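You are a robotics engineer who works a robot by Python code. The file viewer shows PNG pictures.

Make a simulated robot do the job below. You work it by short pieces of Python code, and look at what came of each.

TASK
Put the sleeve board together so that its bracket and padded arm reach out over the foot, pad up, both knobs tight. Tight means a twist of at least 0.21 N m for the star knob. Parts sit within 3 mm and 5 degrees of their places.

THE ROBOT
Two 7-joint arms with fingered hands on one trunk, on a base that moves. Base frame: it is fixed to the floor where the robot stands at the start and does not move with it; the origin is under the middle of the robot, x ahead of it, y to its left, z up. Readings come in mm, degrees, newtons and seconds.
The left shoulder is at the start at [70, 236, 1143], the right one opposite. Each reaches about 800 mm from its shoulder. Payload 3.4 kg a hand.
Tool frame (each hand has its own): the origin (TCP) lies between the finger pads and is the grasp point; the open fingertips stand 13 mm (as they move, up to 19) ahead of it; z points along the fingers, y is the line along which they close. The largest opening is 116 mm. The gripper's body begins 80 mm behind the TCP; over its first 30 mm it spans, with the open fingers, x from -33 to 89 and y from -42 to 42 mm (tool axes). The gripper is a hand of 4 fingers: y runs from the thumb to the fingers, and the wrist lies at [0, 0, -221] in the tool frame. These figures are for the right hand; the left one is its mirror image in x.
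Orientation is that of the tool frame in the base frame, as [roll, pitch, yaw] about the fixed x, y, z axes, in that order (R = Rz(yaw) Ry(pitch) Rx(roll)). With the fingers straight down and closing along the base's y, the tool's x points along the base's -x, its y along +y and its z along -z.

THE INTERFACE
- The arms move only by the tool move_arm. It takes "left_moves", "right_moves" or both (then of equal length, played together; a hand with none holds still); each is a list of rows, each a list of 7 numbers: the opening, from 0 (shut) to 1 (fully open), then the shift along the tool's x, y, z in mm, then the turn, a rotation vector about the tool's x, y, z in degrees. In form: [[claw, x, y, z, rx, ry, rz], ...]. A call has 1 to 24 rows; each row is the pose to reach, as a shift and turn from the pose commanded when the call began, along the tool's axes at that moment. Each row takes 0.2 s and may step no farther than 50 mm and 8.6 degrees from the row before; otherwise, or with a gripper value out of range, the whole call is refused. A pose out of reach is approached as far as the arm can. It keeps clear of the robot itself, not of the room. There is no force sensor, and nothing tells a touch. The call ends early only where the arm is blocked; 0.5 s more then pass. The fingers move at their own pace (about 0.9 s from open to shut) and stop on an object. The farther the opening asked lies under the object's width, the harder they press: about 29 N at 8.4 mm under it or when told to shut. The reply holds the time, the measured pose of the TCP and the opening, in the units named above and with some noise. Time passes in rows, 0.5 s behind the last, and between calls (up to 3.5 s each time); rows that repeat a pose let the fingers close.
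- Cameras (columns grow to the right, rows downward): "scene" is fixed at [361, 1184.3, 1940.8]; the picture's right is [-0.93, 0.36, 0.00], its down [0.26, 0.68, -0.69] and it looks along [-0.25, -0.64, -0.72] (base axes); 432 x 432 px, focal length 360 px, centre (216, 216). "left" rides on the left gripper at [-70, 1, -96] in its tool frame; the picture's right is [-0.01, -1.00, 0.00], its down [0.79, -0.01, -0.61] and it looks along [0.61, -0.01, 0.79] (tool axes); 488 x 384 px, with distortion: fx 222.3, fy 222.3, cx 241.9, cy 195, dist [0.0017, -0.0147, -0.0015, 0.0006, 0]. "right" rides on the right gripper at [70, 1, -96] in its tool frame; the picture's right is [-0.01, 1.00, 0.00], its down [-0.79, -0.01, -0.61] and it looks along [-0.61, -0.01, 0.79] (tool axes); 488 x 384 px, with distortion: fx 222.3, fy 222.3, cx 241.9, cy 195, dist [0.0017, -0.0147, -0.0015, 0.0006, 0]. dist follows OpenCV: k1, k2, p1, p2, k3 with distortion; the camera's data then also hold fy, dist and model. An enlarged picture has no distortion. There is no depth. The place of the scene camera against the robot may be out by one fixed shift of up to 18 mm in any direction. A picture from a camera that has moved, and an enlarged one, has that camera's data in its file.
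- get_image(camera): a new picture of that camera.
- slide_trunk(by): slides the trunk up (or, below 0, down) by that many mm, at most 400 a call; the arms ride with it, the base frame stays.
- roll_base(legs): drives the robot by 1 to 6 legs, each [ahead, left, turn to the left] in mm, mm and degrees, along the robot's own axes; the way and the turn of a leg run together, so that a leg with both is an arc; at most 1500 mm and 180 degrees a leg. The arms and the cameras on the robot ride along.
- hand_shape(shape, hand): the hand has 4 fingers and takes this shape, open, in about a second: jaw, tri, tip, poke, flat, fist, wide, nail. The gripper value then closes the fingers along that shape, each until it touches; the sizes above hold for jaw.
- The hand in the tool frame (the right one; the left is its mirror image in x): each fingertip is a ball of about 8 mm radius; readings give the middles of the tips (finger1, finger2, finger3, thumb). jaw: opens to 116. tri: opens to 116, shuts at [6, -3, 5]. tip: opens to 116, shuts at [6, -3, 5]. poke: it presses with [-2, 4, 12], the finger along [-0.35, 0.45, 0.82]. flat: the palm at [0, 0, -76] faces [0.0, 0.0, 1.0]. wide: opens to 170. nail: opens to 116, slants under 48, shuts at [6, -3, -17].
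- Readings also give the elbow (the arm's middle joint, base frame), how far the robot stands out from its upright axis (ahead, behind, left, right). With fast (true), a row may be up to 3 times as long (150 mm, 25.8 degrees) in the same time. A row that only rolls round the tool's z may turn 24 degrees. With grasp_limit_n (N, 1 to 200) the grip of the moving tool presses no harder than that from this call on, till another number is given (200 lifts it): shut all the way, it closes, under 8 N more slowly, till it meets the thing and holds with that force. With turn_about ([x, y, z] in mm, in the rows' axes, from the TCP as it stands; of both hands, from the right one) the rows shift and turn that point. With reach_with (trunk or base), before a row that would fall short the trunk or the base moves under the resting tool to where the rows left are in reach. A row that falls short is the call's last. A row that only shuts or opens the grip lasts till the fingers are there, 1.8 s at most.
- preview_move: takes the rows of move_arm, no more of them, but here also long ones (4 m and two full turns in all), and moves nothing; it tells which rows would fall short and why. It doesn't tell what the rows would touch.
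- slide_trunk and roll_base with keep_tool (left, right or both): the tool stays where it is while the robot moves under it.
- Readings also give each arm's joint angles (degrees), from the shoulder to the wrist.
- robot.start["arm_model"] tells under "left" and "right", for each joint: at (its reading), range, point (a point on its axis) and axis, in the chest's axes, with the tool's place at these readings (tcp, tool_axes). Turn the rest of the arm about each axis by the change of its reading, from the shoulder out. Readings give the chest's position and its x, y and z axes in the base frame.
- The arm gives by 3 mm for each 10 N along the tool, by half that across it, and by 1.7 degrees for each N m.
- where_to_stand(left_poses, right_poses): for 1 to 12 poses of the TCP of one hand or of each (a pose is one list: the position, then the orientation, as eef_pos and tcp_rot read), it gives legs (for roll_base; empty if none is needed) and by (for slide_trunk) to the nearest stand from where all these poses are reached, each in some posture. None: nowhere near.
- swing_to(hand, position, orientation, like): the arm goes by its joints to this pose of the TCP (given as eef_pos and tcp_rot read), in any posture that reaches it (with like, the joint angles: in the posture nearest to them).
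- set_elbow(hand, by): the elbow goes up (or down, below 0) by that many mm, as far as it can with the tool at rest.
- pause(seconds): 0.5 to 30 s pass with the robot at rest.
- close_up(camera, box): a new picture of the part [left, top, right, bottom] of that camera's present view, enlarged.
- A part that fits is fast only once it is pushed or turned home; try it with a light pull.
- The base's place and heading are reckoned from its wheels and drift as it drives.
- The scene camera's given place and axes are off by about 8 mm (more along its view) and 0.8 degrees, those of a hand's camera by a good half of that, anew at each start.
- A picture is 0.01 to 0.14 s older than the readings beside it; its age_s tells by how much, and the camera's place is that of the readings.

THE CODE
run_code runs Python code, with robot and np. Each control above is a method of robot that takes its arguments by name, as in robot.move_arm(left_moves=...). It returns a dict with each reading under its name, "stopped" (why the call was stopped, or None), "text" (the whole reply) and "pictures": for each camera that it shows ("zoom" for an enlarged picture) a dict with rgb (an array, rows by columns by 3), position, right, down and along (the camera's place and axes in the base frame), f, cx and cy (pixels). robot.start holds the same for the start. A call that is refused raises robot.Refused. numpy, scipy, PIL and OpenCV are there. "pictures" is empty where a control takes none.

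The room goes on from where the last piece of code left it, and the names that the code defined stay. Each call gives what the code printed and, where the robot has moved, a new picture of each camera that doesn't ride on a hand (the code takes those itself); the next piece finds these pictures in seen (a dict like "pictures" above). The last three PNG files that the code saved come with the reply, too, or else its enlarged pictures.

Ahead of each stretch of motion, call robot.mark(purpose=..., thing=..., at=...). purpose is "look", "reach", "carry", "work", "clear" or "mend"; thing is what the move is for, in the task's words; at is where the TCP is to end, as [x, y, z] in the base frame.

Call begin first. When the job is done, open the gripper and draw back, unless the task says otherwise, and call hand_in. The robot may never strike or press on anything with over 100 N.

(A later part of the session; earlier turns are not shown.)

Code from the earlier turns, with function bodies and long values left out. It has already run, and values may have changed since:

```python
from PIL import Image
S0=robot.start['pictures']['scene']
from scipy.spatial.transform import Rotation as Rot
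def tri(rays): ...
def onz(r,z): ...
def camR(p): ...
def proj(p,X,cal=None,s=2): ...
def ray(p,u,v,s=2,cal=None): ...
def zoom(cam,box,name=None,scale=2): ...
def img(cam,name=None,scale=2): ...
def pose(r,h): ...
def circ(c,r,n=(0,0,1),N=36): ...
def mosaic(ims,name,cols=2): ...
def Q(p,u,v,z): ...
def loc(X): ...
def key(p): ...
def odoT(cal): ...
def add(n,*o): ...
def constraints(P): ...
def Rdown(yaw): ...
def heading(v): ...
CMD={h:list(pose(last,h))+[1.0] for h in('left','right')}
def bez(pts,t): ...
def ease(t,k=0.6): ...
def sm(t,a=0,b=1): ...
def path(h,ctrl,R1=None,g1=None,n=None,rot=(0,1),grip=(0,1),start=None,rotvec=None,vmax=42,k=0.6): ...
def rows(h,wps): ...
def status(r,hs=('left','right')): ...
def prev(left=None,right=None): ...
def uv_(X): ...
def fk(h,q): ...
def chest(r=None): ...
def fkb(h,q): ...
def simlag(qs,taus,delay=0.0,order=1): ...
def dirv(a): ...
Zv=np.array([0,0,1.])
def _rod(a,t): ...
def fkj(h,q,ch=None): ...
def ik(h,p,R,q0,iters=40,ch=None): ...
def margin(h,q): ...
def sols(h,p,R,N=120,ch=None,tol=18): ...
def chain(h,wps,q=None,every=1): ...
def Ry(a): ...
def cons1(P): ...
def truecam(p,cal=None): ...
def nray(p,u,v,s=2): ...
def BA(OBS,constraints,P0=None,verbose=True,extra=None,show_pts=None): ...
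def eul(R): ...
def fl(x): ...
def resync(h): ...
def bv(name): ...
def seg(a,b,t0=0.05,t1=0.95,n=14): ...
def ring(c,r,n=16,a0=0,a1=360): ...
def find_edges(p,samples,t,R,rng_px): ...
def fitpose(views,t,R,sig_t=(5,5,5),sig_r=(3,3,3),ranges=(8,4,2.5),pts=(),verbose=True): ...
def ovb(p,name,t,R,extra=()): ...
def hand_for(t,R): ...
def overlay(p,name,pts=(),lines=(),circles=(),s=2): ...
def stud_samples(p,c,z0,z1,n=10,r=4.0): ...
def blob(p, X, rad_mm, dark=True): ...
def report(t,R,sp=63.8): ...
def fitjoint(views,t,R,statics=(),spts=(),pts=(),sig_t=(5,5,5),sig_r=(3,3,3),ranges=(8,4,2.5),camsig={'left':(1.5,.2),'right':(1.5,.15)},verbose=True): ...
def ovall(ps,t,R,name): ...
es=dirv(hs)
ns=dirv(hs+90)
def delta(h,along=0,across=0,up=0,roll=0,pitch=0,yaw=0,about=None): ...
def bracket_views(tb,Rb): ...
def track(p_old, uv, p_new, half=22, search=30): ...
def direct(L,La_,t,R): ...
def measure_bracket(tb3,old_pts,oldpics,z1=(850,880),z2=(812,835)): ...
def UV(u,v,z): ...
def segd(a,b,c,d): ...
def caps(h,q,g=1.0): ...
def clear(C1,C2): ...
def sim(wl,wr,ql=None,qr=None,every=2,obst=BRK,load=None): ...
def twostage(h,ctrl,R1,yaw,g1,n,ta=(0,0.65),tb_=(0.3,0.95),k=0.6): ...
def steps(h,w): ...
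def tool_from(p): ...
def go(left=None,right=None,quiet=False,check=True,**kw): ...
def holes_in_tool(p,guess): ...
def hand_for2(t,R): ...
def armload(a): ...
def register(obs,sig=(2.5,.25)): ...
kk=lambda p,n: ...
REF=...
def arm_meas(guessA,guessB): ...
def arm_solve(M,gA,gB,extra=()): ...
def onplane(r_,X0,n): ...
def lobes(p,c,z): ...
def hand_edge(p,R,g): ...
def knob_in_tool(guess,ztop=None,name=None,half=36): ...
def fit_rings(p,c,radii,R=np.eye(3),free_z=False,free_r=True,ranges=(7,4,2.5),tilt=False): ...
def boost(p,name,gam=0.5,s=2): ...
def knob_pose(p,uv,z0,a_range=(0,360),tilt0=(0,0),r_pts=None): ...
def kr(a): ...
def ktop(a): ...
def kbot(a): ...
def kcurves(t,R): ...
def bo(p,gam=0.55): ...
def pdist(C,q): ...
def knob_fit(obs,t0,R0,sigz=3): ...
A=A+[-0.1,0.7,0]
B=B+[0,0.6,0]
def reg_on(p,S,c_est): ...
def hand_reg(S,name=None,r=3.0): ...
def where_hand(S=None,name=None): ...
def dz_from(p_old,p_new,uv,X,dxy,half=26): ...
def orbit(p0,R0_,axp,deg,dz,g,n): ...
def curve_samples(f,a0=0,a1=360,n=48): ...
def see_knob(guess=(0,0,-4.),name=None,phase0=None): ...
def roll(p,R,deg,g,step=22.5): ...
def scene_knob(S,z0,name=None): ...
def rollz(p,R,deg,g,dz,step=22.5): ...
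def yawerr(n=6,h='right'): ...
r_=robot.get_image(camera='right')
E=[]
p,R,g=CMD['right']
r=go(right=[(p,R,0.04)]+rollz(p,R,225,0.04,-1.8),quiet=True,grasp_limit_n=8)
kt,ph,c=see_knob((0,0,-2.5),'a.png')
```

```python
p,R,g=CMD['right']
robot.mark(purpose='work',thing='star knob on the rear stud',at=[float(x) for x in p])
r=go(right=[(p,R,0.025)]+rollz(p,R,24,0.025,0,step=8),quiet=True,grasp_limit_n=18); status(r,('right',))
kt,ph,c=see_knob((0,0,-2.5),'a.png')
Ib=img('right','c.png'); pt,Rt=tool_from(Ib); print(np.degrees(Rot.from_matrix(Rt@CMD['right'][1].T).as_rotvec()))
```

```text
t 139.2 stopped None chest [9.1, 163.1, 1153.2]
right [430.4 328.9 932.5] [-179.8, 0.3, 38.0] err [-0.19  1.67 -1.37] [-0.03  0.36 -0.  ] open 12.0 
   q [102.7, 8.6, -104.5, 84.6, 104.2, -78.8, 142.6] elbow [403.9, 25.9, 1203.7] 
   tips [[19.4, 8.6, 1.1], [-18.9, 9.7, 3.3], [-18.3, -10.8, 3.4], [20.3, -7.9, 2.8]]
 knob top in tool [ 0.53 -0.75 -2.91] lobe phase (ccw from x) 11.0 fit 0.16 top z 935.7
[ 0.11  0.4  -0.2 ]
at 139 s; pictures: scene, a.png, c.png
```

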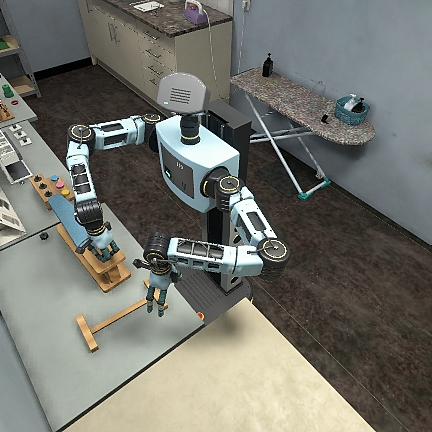

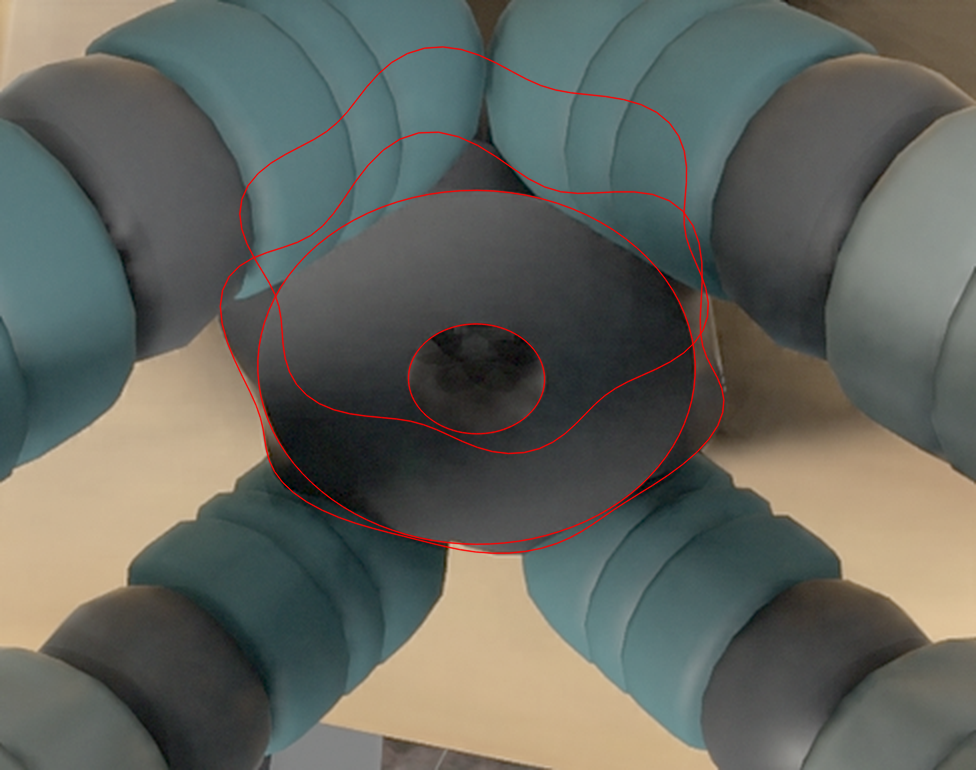

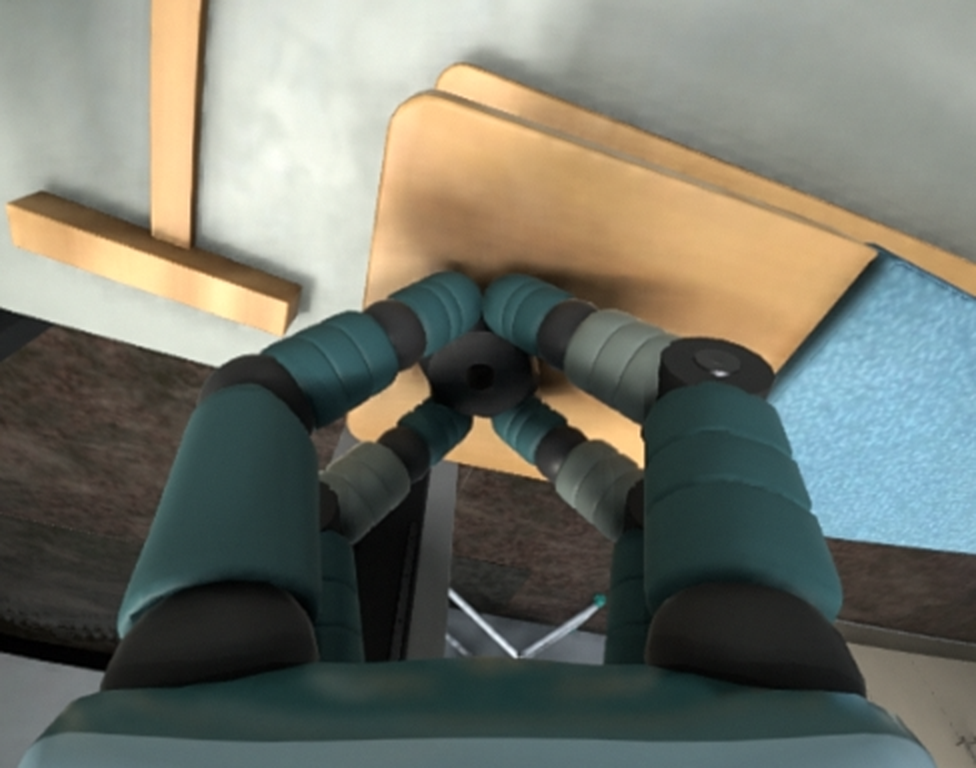

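```python
p,R,g=CMD['right']
robot.mark(purpose='work',thing='star knob on the rear stud',at=[float(x) for x in p])
r=go(right=rollz(p,R,23,0.025,0,step=8),quiet=True); status(r,('right',))
kt,ph,c=see_knob((0,0,-2.5),'a.png')
Ib=img('right','c.png'); pt,Rt=tool_from(Ib); print(np.degrees(Rot.from_matrix(Rt@CMD['right'][1].T).as_rotvec()))
```

```text
t 140.4 stopped None chest [9.8, 163.7, 1153.6]
right [430.2 328.8 932.5] [-179.8, 0.5, 15.4] err [-0.39  1.57 -1.37] [0.06 0.53 0.4 ] open 12.0 
   q [104.0, 8.2, -106.2, 84.6, 105.7, -77.4, 164.9] elbow [404.1, 24.4, 1212.8] 
   tips [[19.4, 8.6, 1.1], [-18.9, 9.7, 3.3], [-18.3, -10.8, 3.4], [20.3, -7.9, 2.8]]
 knob top in tool [ 0.43 -0.62 -2.72] lobe phase (ccw from x) 14.0 fit 0.1 top z 933.6
[0.07 0.37 0.31]
at 140 s; pictures: scene, a.png, c.png
```

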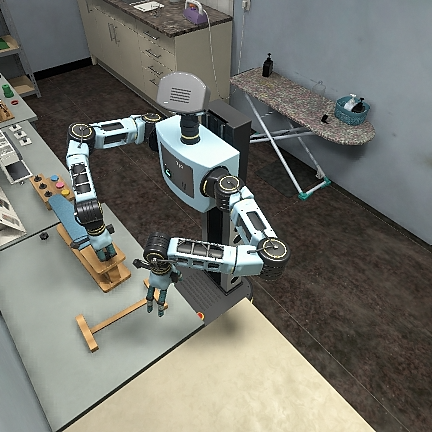

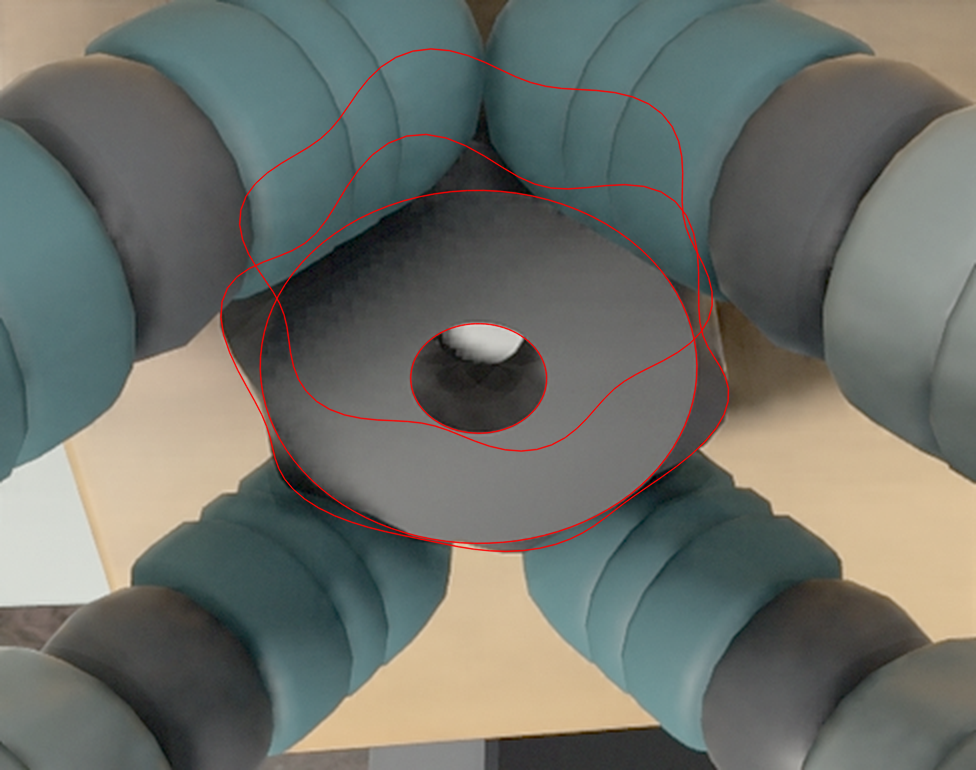

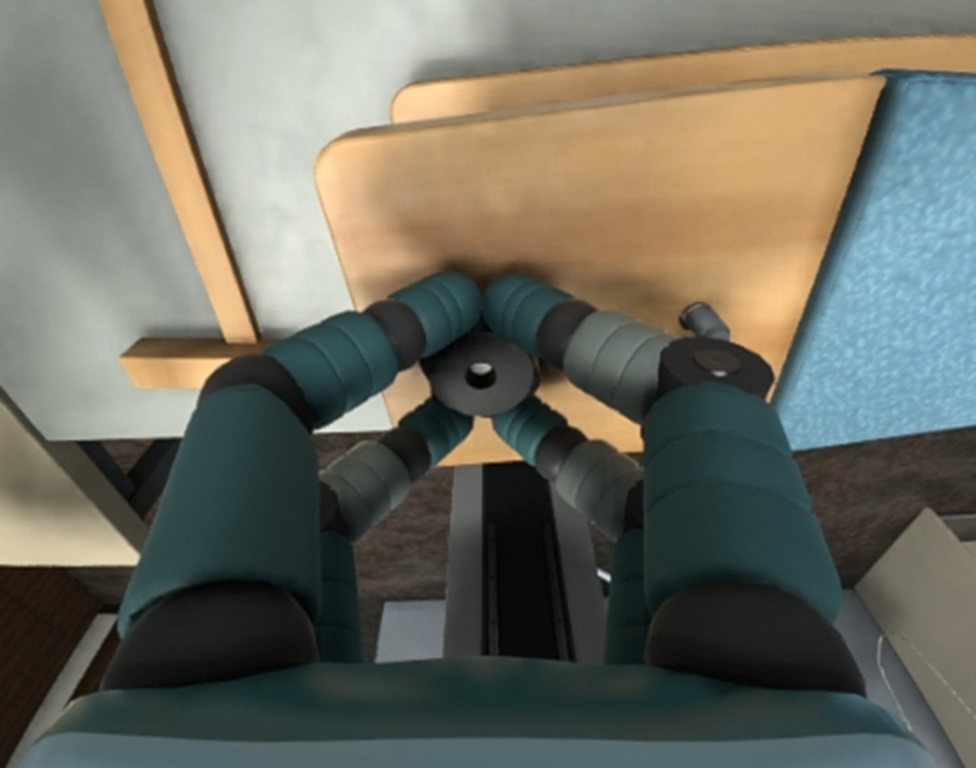

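```python
import cv2
def far_rot(Pa,Pb,verbose=True):
    """small rigid motion of the hand camera between two pictures; depth from the known planes"""
    ga=cv2.cvtColor(Pa['rgb'].astype(np.uint8),cv2.COLOR_RGB2GRAY); gb=cv2.cvtColor(Pb['rgb'].astype(np.uint8),cv2.COLOR_RGB2GRAY)
    H,W=ga.shape; m=np.full((H,W),255,np.uint8)
    cv2.fillPoly(m,[np.array([[0,384],[0,345],[45,295],[50,280],[80,175],[150,120],[215,115],[275,115],[340,120],[410,165],[440,295],[488,345],[488,384]])],0)
    pts=cv2.goodFeaturesToTrack(ga,400,0.003,6,mask=m,blockSize=7)
    p2,st,er=cv2.calcOpticalFlowPyrLK(ga,gb,pts,None,winSize=(17,17),maxLevel=2,criteria=(3,50,0.001))
    ok=st[:,0]==1; a=pts[ok,0]; b=p2[ok,0]
    C=np.array(Pa['position'],float); rows_=[];rhs=[]
    for x,y in zip(a,b):
        da=ray(Pa,2*(x[0]+.5),2*(x[1]+.5))[1]; db=ray(Pa,2*(y[0]+.5),2*(y[1]+.5))[1]; da=da/np.linalg.norm(da); db=db/np.linalg.norm(db)
        if da[2]<-0.02:
            X=C+da*(784-C[2])/da[2]; u,v=uv_(X)[:2]; Xw=C+da*(916.5-C[2])/da[2]; s=(Xw-B)@es; n_=(Xw-B)@ns
            if -45<s<420 and abs(n_)<62: D=np.linalg.norm(Xw-C)
            elif u>346 and u<879: D=np.linalg.norm(X-C)
            else: D=min(C[2]/-da[2],2500)
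        else: D=2500
        Pm=np.eye(3)-np.outer(da,da); Sk=np.array([[0,-da[2],da[1]],[da[2],0,-da[0]],[-da[1],da[0],0]])
        rows_.append(np.c_[Sk,-Pm/D]); rhs.append(db-da)
    A_=np.array(rows_); y=np.array(rhs); w=np.ones(len(y))
    for it in range(15):
        s=np.linalg.lstsq((A_*w[:,None,None]).reshape(-1,6),(y*w[:,None]).ravel(),rcond=None)[0]
        e=np.linalg.norm(A_@s-y,axis=1); w=1/np.sqrt(1+(e/(1.0*np.median(e)))**2)
    if verbose: print(' camera turned (base xyz, deg)',np.degrees(s[:3]).round(3).tolist(),'shifted',s[3:].round(2).tolist(),'n',len(y),'med px',round(np.median(e)*222,3))
    return np.degrees(s[:3]),s[3:]
Ia=img('right'); print(Ia['rgb'].shape); far_rot(Ia,Ib)
```

```text
(384, 488, 3)
 camera turned (base xyz, deg) [0.017, -0.003, 0.011] shifted [-0.05, -0.07, 0.04] n 388 med px 0.258
at 140 s; pictures: none, as the robot has not moved
```

```python
p,R,g=CMD['right']
robot.mark(purpose='work',thing='star knob on the rear stud',at=[float(x) for x in p])
r=go(right=[(p,R,0.24)],quiet=True,grasp_limit_n=200); status(r,('right',))
Ib=img('right','c.png'); far_rot(Ia,Ib)
kt,ph,c=see_knob((0,0,-2.),'a.png')
```

```text
t 141.8 stopped None chest [8.6, 163.8, 1153.5]
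right [430.2 328.2 933.1] [-179.8, 0.2, 15.0] err [-0.39  0.97 -0.77] [ 0.14  0.24 -0.  ] open 27.9 
   q [104.1, 8.2, -106.2, 84.6, 105.8, -77.3, 165.2] elbow [404.1, 24.4, 1212.8] 
   tips [[18.8, 22.6, 5.2], [-19.2, 21.7, 5.2], [-18.6, -21.4, 4.9], [17.9, -22.0, 5.5]]
 camera turned (base xyz, deg) [0.378, -0.087, -0.455] shifted [-0.65, -0.39, 1.48] n 396 med px 0.503
 knob top in tool [ 0.86  0.38 -1.44] lobe phase (ccw from x) 13.0 fit 0.13 top z 935.8
at 142 s; pictures: scene, c.png, a.png
```

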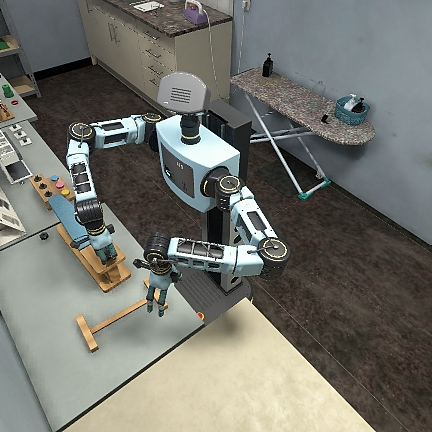

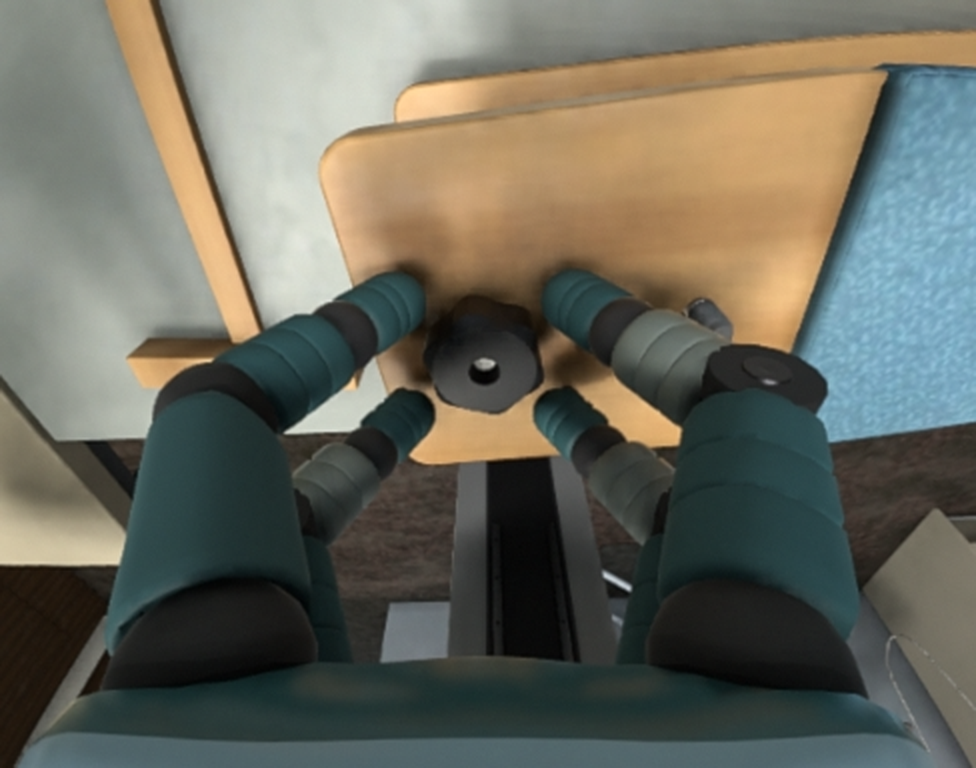

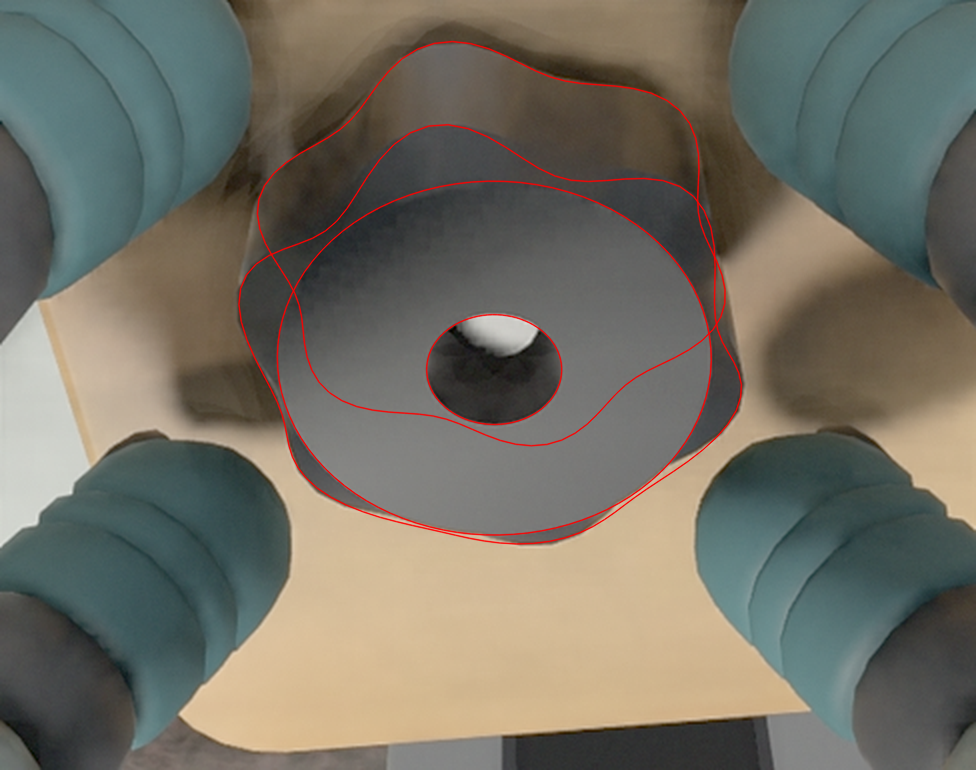

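```python
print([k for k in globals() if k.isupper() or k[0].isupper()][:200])
c=proj(S0,B+es*150+[0,0,-50],s=1); Sx=zoom('scene',[c[0]-55,c[1]-55,c[0]+55,c[1]+55])
line=np.array([B+es*s+[0,0,-7] for s in np.linspace(-40,400,60)])
th=np.linspace(0,2*np.pi,30); 
overlay(Sx,'b.png',circles=[line,A+3*np.c_[np.cos(th),np.sin(th),0*th]])
overlay(Ib,'a.png',circles=[line,A+3*np.c_[np.cos(th),np.sin(th),0*th],B+3*np.c_[np.cos(th),np.sin(th),0*th]])
```

```text
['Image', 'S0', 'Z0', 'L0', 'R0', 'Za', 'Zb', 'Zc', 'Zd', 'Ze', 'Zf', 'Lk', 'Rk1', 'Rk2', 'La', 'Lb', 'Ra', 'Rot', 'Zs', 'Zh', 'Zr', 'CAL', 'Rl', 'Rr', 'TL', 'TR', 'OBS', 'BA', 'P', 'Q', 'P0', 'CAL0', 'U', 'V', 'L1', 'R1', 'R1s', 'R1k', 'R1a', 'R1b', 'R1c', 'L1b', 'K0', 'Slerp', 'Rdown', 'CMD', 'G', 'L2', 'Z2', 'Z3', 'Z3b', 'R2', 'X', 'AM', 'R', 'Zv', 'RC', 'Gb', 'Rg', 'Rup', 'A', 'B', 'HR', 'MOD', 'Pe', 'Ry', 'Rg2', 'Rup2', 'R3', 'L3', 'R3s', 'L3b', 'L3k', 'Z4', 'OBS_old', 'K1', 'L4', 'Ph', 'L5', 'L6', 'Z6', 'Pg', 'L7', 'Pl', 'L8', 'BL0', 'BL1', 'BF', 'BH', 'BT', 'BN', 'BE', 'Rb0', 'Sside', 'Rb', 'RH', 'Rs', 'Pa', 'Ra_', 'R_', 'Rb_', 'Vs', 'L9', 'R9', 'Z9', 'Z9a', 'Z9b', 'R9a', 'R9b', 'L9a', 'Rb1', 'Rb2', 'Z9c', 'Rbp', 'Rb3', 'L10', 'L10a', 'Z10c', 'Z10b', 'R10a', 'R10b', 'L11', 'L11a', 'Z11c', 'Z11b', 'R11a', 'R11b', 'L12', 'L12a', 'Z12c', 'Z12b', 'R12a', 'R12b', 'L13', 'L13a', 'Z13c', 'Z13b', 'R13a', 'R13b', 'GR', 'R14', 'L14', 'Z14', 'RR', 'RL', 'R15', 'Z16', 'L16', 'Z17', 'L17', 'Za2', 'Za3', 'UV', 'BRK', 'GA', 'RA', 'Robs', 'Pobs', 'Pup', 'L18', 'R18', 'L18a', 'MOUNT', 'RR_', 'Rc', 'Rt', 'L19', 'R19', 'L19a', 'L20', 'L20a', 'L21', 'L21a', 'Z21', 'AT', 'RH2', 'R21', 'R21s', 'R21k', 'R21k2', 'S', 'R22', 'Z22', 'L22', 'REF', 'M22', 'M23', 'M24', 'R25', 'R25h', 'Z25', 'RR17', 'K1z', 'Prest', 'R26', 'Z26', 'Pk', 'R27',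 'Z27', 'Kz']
at 142 s; pictures: b.png, a.png
```

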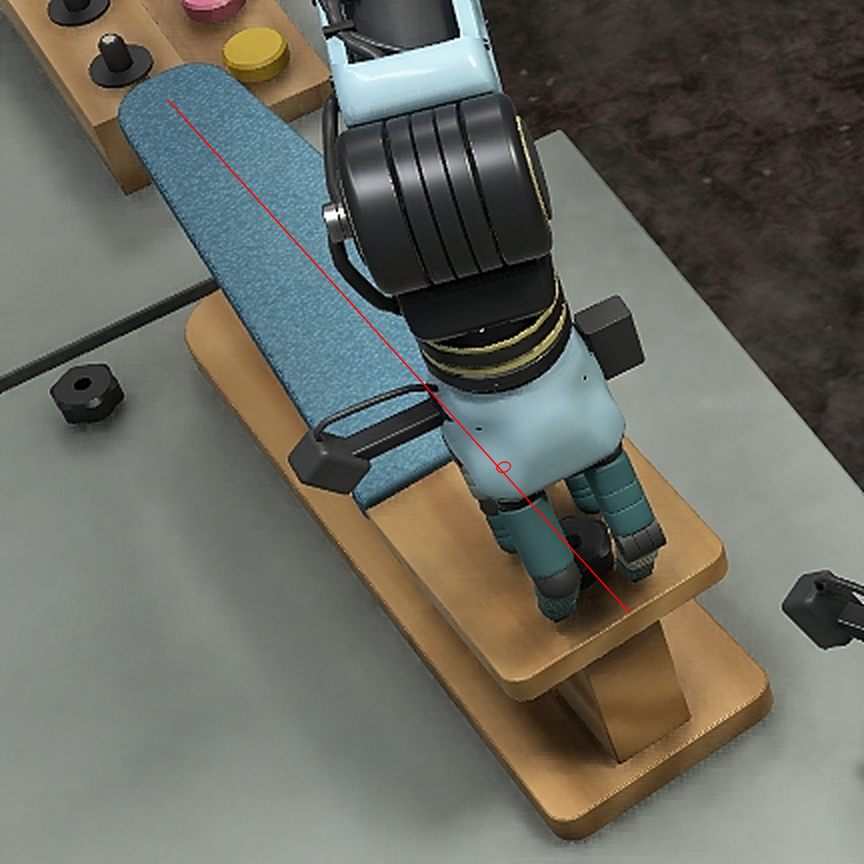

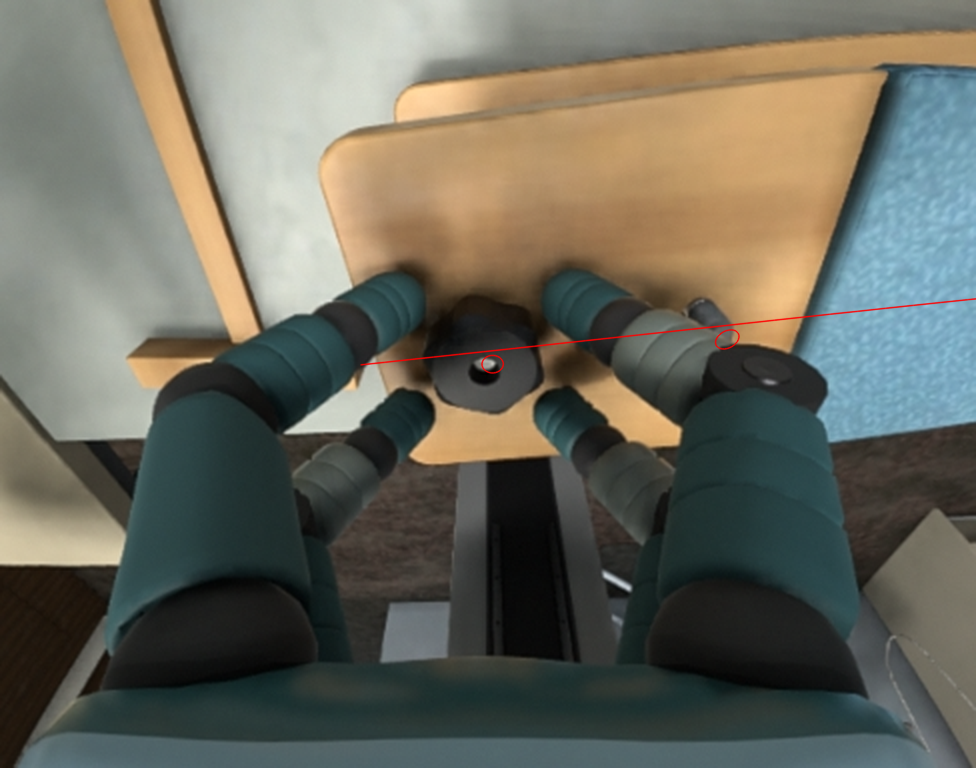

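```python
p,R,g=CMD['right']
robot.mark(purpose='work',thing='star knob on the rear stud',at=[float(x) for x in p+[0,0,-1]])
w=rollz(p,R,-72,0.24,-1.0,step=18); p1,R1_,_=w[-1]
r=go(right=w+[(p1,R1_,0.025)]+rollz(p1,R1_,30,0.025,0,step=7.5),quiet=True); status(r,('right',))
kt,ph,c=see_knob((0,0,-2.5),'a.png')
Ia=img('right','c.png'); pt,Rt=tool_from(Ia); print(np.degrees(Rot.from_matrix(Rt@CMD['right'][1].T).as_rotvec()))
c=proj(S0,B+es*150+[0,0,-50],s=1); Sy=zoom('scene',[c[0]-55,c[1]-55,c[0]+55,c[1]+55]); overlay(Sy,'b.png',circles=[line])
```

```text
t 145.4 stopped None chest [9.7, 162.0, 1152.1]
right [430.3 327.2 930.1] [-179.9, 0.0, 57.8] err [-0.29 -0.03 -2.77] [0.05 0.08 0.8 ] open 9.2 
   q [101.3, 9.1, -103.1, 85.1, 102.3, -79.8, 123.6] elbow [407.6, 24.8, 1196.3] 
   tips [[19.4, 9.8, 4.9], [-19.0, 6.2, 2.0], [-18.4, -7.5, 1.9], [20.5, -8.8, 2.5]]
 knob top in tool [ 2.04 -1.08 -4.77] lobe phase (ccw from x) 8.0 fit 0.15 top z 935.1
[0.12 0.16 0.54]
at 145 s; pictures: scene, a.png, c.png, b.png
```

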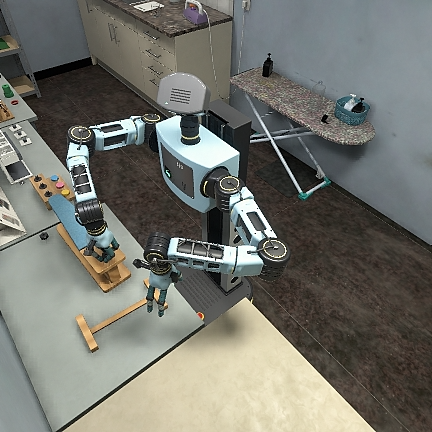

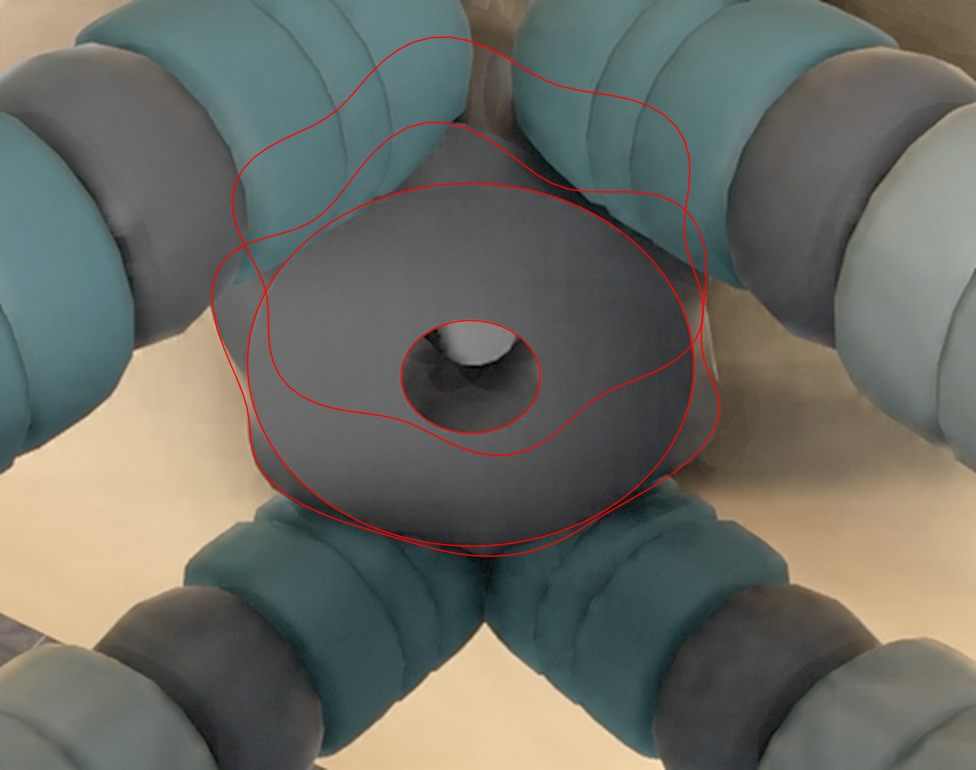

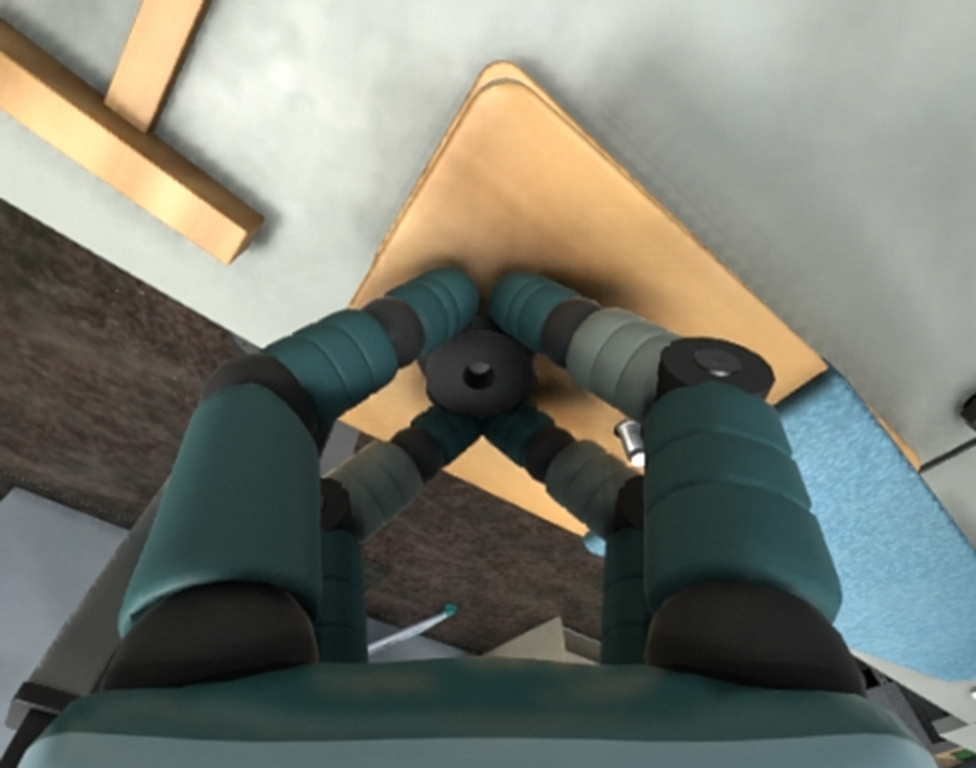

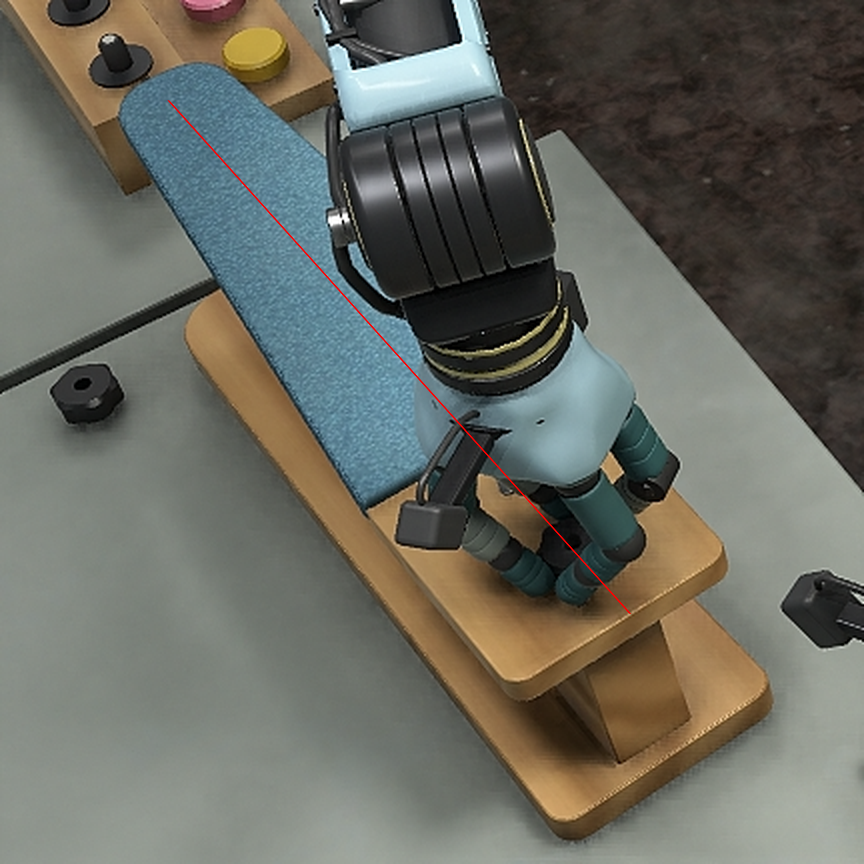

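```python
p,R,g=CMD['right']
robot.mark(purpose='work',thing='star knob on the rear stud',at=[float(x) for x in p+[0,0,0.8]])
r=go(right=rollz(p,R,12,0.025,0.8,step=6),quiet=True); status(r,('right',))
kt,ph,c=see_knob((1,-1,-4.),'a.png')
Ia=img('right'); pt,Rt=tool_from(Ia); print(np.degrees(Rot.from_matrix(Rt@CMD['right'][1].T).as_rotvec()))
p,R,g=CMD['right']
robot.mark(purpose='clear',thing='star knob on the rear stud',at=[float(x) for x in p])
r=go(right=[(p,R,0.24)],quiet=True); status(r,('right',))
Ib=img('right','c.png'); far_rot(Ia,Ib)
kt,ph,c=see_knob((0,0,-2.),'b.png')
```

```text
t 146.3 stopped None chest [9.8, 162.0, 1155.4]
right [430.5 327.7 930.1] [-179.9, 0.1, 45.4] err [-0.09  0.47 -3.57] [-0.    0.14  0.4 ] open 9.3 
   q [101.9, 8.5, -104.3, 84.8, 103.0, -78.9, 135.7] elbow [406.3, 27.0, 1205.1] 
   tips [[19.4, 9.8, 4.9], [-19.0, 6.2, 2.0], [-18.4, -7.5, 1.9], [20.5, -8.8, 2.5]]
 knob top in tool [ 1.98 -0.95 -4.56] lobe phase (ccw from x) 8.0 fit 0.13 top z 933.9
[0.02 0.07 0.4 ]
t 147.5 stopped None chest [8.4, 163.2, 1154.9]
right [432.4 328.8 933.6] [180.0, 0.2, 44.9] err [ 1.81  1.57 -0.07] [-0.14  0.14 -0.1 ] open 28.7 
   q [102.1, 8.5, -104.1, 84.5, 103.3, -79.2, 136.0] elbow [405.6, 27.8, 1205.3] 
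   tips [[19.5, 21.4, 5.1], [-19.5, 23.0, 4.7], [-19.2, -23.3, 5.6], [18.8, -22.8, 4.2]]
 camera turned (base xyz, deg) [0.064, 0.09, -0.694] shifted [0.66, -0.13, 2.69] n 366 med px 0.953
 knob top in tool [ 1.43 -0.22 -1.78] lobe phase (ccw from x) 9.0 fit 0.14 top z 934.1
at 148 s; pictures: scene, a.png, c.png, b.png
```

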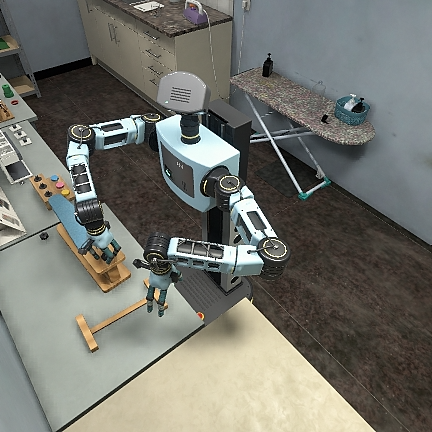

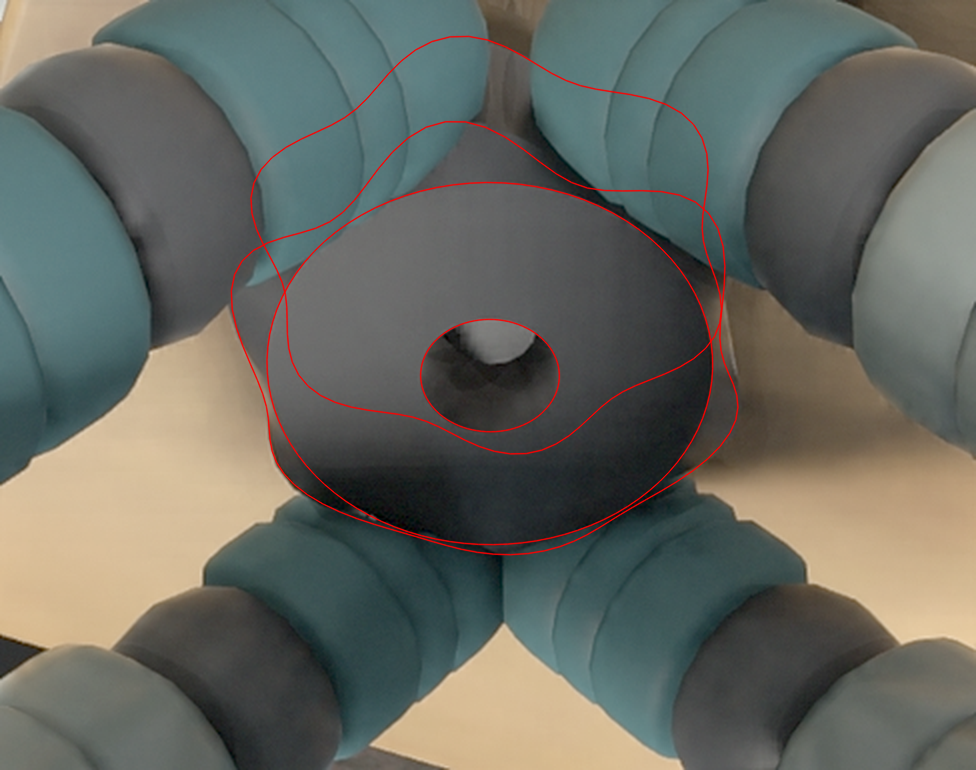

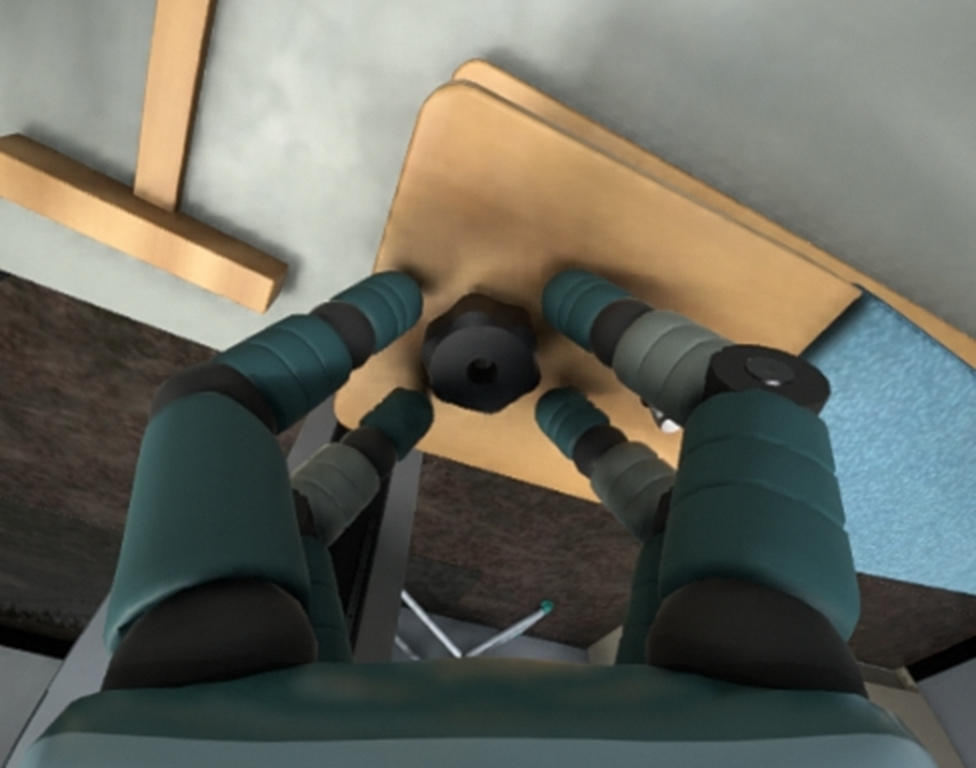

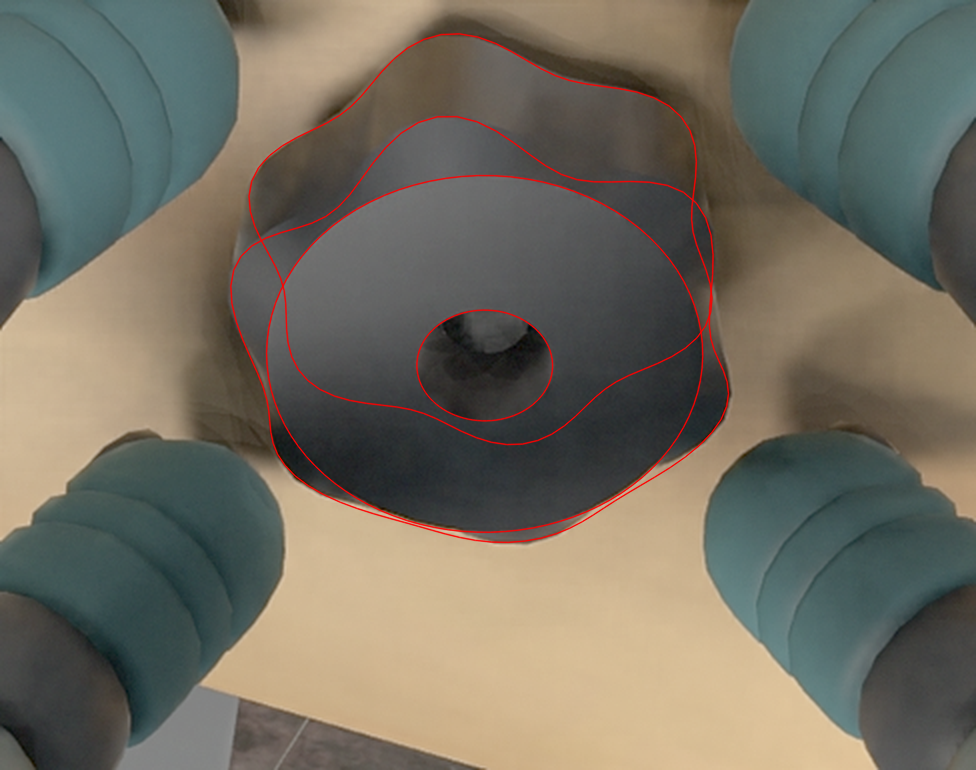

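```python
def fk(q,h='right'):
    M=robot.start['arm_model'][h]; return M
M=robot.start['arm_model']['right']; print(str(M)[:1500])
```

```text
{'at': [94.03, 17.6, -79.37, 122.53, 99.65, -97.84, 15.91], 'range': [[-66.0, 170.0], [-23.0, 147.0], [-147.0, 147.0], [2.0, 144.0], [-164.0, 164.0], [-115.0, 115.0], [-172.0, 172.0]], 'point': [[68.0, -170.7, 0.0], [68.0, -237.6, -0.1], [146.0, -262.4, 5.5], [336.2, -293.5, 24.5], [337.0, -193.9, 42.7], [280.8, 2.7, 71.1], [280.9, 2.8, 16.1]], 'axis': [[0.0, -1.0, -0.0013], [0.0721, 0.0013, -0.9974], [0.9507, -0.3024, 0.0683], [-0.1265, -0.1772, 0.976], [-0.2725, 0.9523, 0.1375], [0.9615, 0.2747, 0.0027], [0.0022, 0.0019, -1.0]], 'slides': [False, False, False, False, False, False, False], 'tcp': [281.3, 3.1, -150.3], 'tool_axes': [[-1.0, -0.0007, -0.0022], [-0.0007, 1.0, 0.0019], [0.0022, 0.0019, -1.0]]}
at 148 s; pictures: none, as the robot has not moved
```

```python
def fkR(q,h='right'):
    M=robot.start['arm_model'][h]; Rr_=np.eye(3)
    for i in range(7): Rr_=Rr_@_rod(np.array(M['axis'][i])/np.linalg.norm(M['axis'][i]),np.radians(q[i]-M['at'][i]))
    return Rr_
def dq(qa,qb): return np.degrees(Rot.from_matrix(fkR(qb)@fkR(qa).T).as_rotvec())
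print(dq([104.0, 8.2, -106.2, 84.6, 105.7, -77.4, 164.9],[104.1, 8.2, -106.2, 84.6, 105.8, -77.3, 165.2]))
print(dq([101.9, 8.5, -104.3, 84.8, 103.0, -78.9, 135.7],[102.1, 8.5, -104.1, 84.5, 103.3, -79.2, 136.0]))
Ta=np.array(robot.start['arm_model']['right']['tool_axes']).T
for nm,q,cmdh in [('back1',[93.9, 10.2, -93.6, 85.0, 94.1, -87.2, -144.9],-33.0),('fwd1',[104.6, 8.2, -106.3, 84.8, 106.3, -77.5, 152.4],28.0),('back2',[93.7, 9.8, -93.5, 84.6, 94.3, -87.4, -144.7],-33.0),('fwd2',[104.4, 8.5, -106.1, 85.0, 106.1, -77.6, 152.5],28.0),('back3',[94.3, 10.3, -93.9, 85.2, 94.6, -87.2, -144.8],-33),('fwd3',[103.8, 8.2, -105.5, 84.7, 105.2, -78.1, 148.4],32),('back4',[94.1, 10.4, -94.1, 84.9, 94.5, -86.6, -104.9],-73),('fwd4',[101.1, 8.8, -102.7, 84.4, 102.4, -80.2, 118.5],62),('+24',[102.7, 8.6, -104.5, 84.6, 104.2, -78.8, 142.6],38),('+23',[104.0, 8.2, -106.2, 84.6, 105.7, -77.4, 164.9],15),('open',[104.1, 8.2, -106.2, 84.6, 105.8, -77.3, 165.2],15),('+30',[101.3, 9.1, -103.1, 85.1, 102.3, -79.8, 123.6],57),('+12',[101.9, 8.5, -104.3, 84.8, 103.0, -78.9, 135.7],45),('open',[102.1, 8.5, -104.1, 84.5, 103.3, -79.2, 136.0],45)]:
    X_=fkR(q)@Ta; print(nm, round((heading(X_[:,0])+17.65-cmdh+180)%360-180,2))
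ga=cv2.cvtColor(Ia['rgb'].astype(np.uint8),cv2.COLOR_RGB2GRAY); gb=cv2.cvtColor(Ib['rgb'].astype(np.uint8),cv2.COLOR_RGB2GRAY)
pts=cv2.goodFeaturesToTrack(ga,300,0.01,6,blockSize=7); p2,st,er=cv2.calcOpticalFlowPyrLK(ga,gb,pts,None,winSize=(17,17),maxLevel=2,criteria=(3,50,0.001))
im=cv2.resize(Ia['rgb'].astype(np.uint8),None,fx=2,fy=2)
for a,b in zip(pts[:,0],p2[:,0]):
    if np.linalg.norm(b-a)<8: cv2.arrowedLine(im,tuple((a*2).astype(int).tolist()),tuple((a*2+(b-a)*12).astype(int).tolist()),(255,0,0),1)
Image.fromarray(im).save('a.png')
```

```text
[ 0.12 -0.03 -0.32]
[ 0.04  0.07 -0.6 ]
back1 0.14
fwd1 -0.02
back2 -0.06
fwd2 -0.13
back3 0.09
fwd3 0.31
back4 -0.22
fwd4 0.46
+24 0.05
+23 0.44
open 0.12
+30 0.68
+12 0.51
open -0.09
at 148 s; pictures: a.png
```

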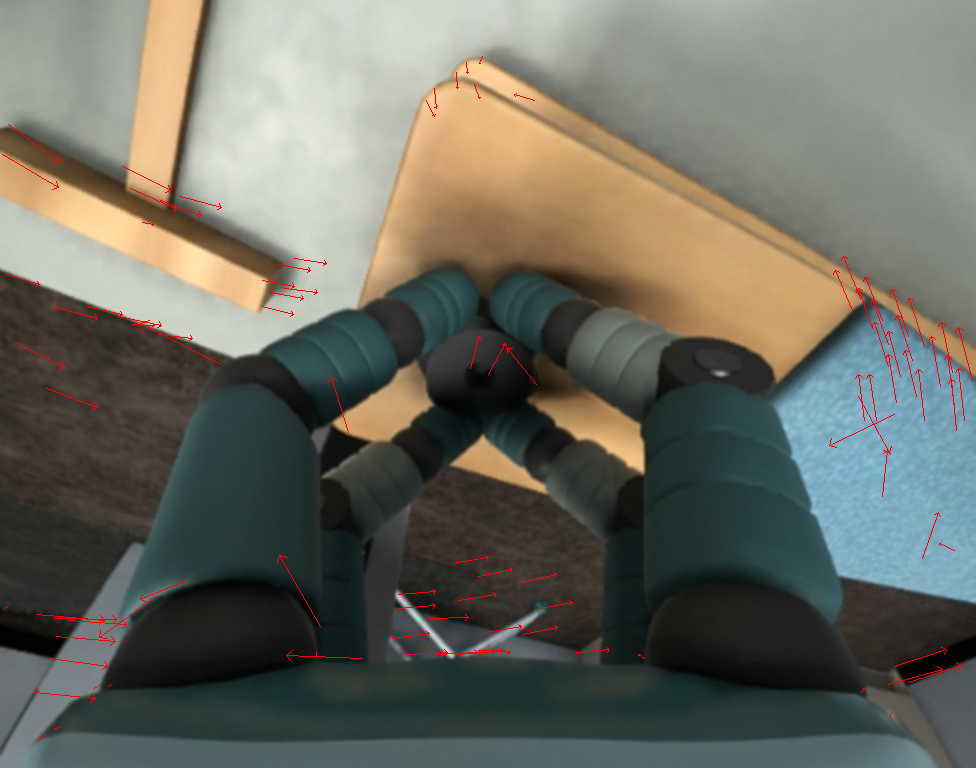

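```python
k2=np.array(REF['k2'],float); print(k2,(k2-B)@es,(k2-B)@ns)
c=proj(S0,k2,s=1); Zk=zoom('scene',[c[0]-12,c[1]-12,c[0]+12,c[1]+12]); overlay(bo(Zk,0.6),'a.png',circles=kcurves(k2,_rod(Zv,np.radians(47)))[:4])
# width of the padded arm and where the box behind the hand is
for px in [(121,110),(160,200),(215,280),(225,70),(300,135)]:
    X_=onz(ray(Sx,px[0],px[1],s=1),918); print(px,round((X_-B)@es),round((X_-B)@ns))
o,d=ray(Sx,640,340,s=1); xh=dirv(15) if len(np.shape(dirv(15)))==1 else None; nrm=np.cross(Zv,xh); t=((np.r_[430.2,328.2,933]-o)@nrm)/(d@nrm); X_=o+t*d; print('box',(X_-[430.2,328.2,933])@xh,X_[2]-933)
p,R,g=CMD['right']
Rk2=R@_rod(Zv,np.radians(-62)); print(heading(Rk2[:,0]))
pk=np.r_[k2[:2],804.5]
w=path('right',[p+[0,0,95],p+[60,-80,75],np.r_[k2[:2]+[25,20],1060],np.r_[k2[:2],960],np.r_[k2[:2],890],pk],Rk2,0.33,rot=(0.1,0.65),grip=(0.2,0.6))
for a in w: print(a[0].round(0),'s,n',round((a[0]-B)@es),round((a[0]-B)@ns),round(heading(a[1][:,0])),round(a[2],2))
print(robot.preview_move(right_moves=rows('right',w))['text'][:600])
```

```text
[662.62  21.22 802.84] 372.08130230002644 102.49738509325917
(121, 110) 301 11
(160, 200) 168 39
(215, 280) 49 49
(225, 70) 281 -93
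(300, 135) 151 -101
box -361.7486446815345 -412.38313455567095
107.0
[431. 326. 949.] s,n 3 2 45 0.24
[436. 320. 969.] s,n 10 4 46 0.24
[448. 305. 986.] s,n 29 10 50 0.24
[466. 284. 998.] s,n 55 18 56 0.24
[ 487.  259. 1006.] s,n 86 28 63 0.25
[ 510.  231. 1011.] s,n 120 39 70 0.27
[ 535.  202. 1013.] s,n 157 51 78 0.28
[ 560.  171. 1011.] s,n 195 63 86 0.3
[ 585.  139. 1007.] s,n 234 75 93 0.31
[609. 108. 998.] s,n 272 85 99 0.32
[631.  78. 982.] s,n 307 94 104 0.33
[648.  53. 959.] s,n 337 101 107 0.33
[658.  35. 929.] s,n 357 103 107 0.33
[662.  26. 897.] s,n 367 104 107 0.33
[663.  23. 867.] s,n 371 103 107 0.33
[663.  21. 841.] s,n 372 103 107 0.33
[663.  21. 820.] s,n 372 103 107 0.33
[663.  21. 804.] s,n 372 102 107 0.33
every row is in reach
right fingertips at the last pose, as now bent (base frame): [[678.0, 47.0, 797.0], [690.0, 11.0, 797.0], [646.0, -3.0, 797.0], [636.0, 34.0, 797.0]]
at 148 s; pictures: scene, a.png
```

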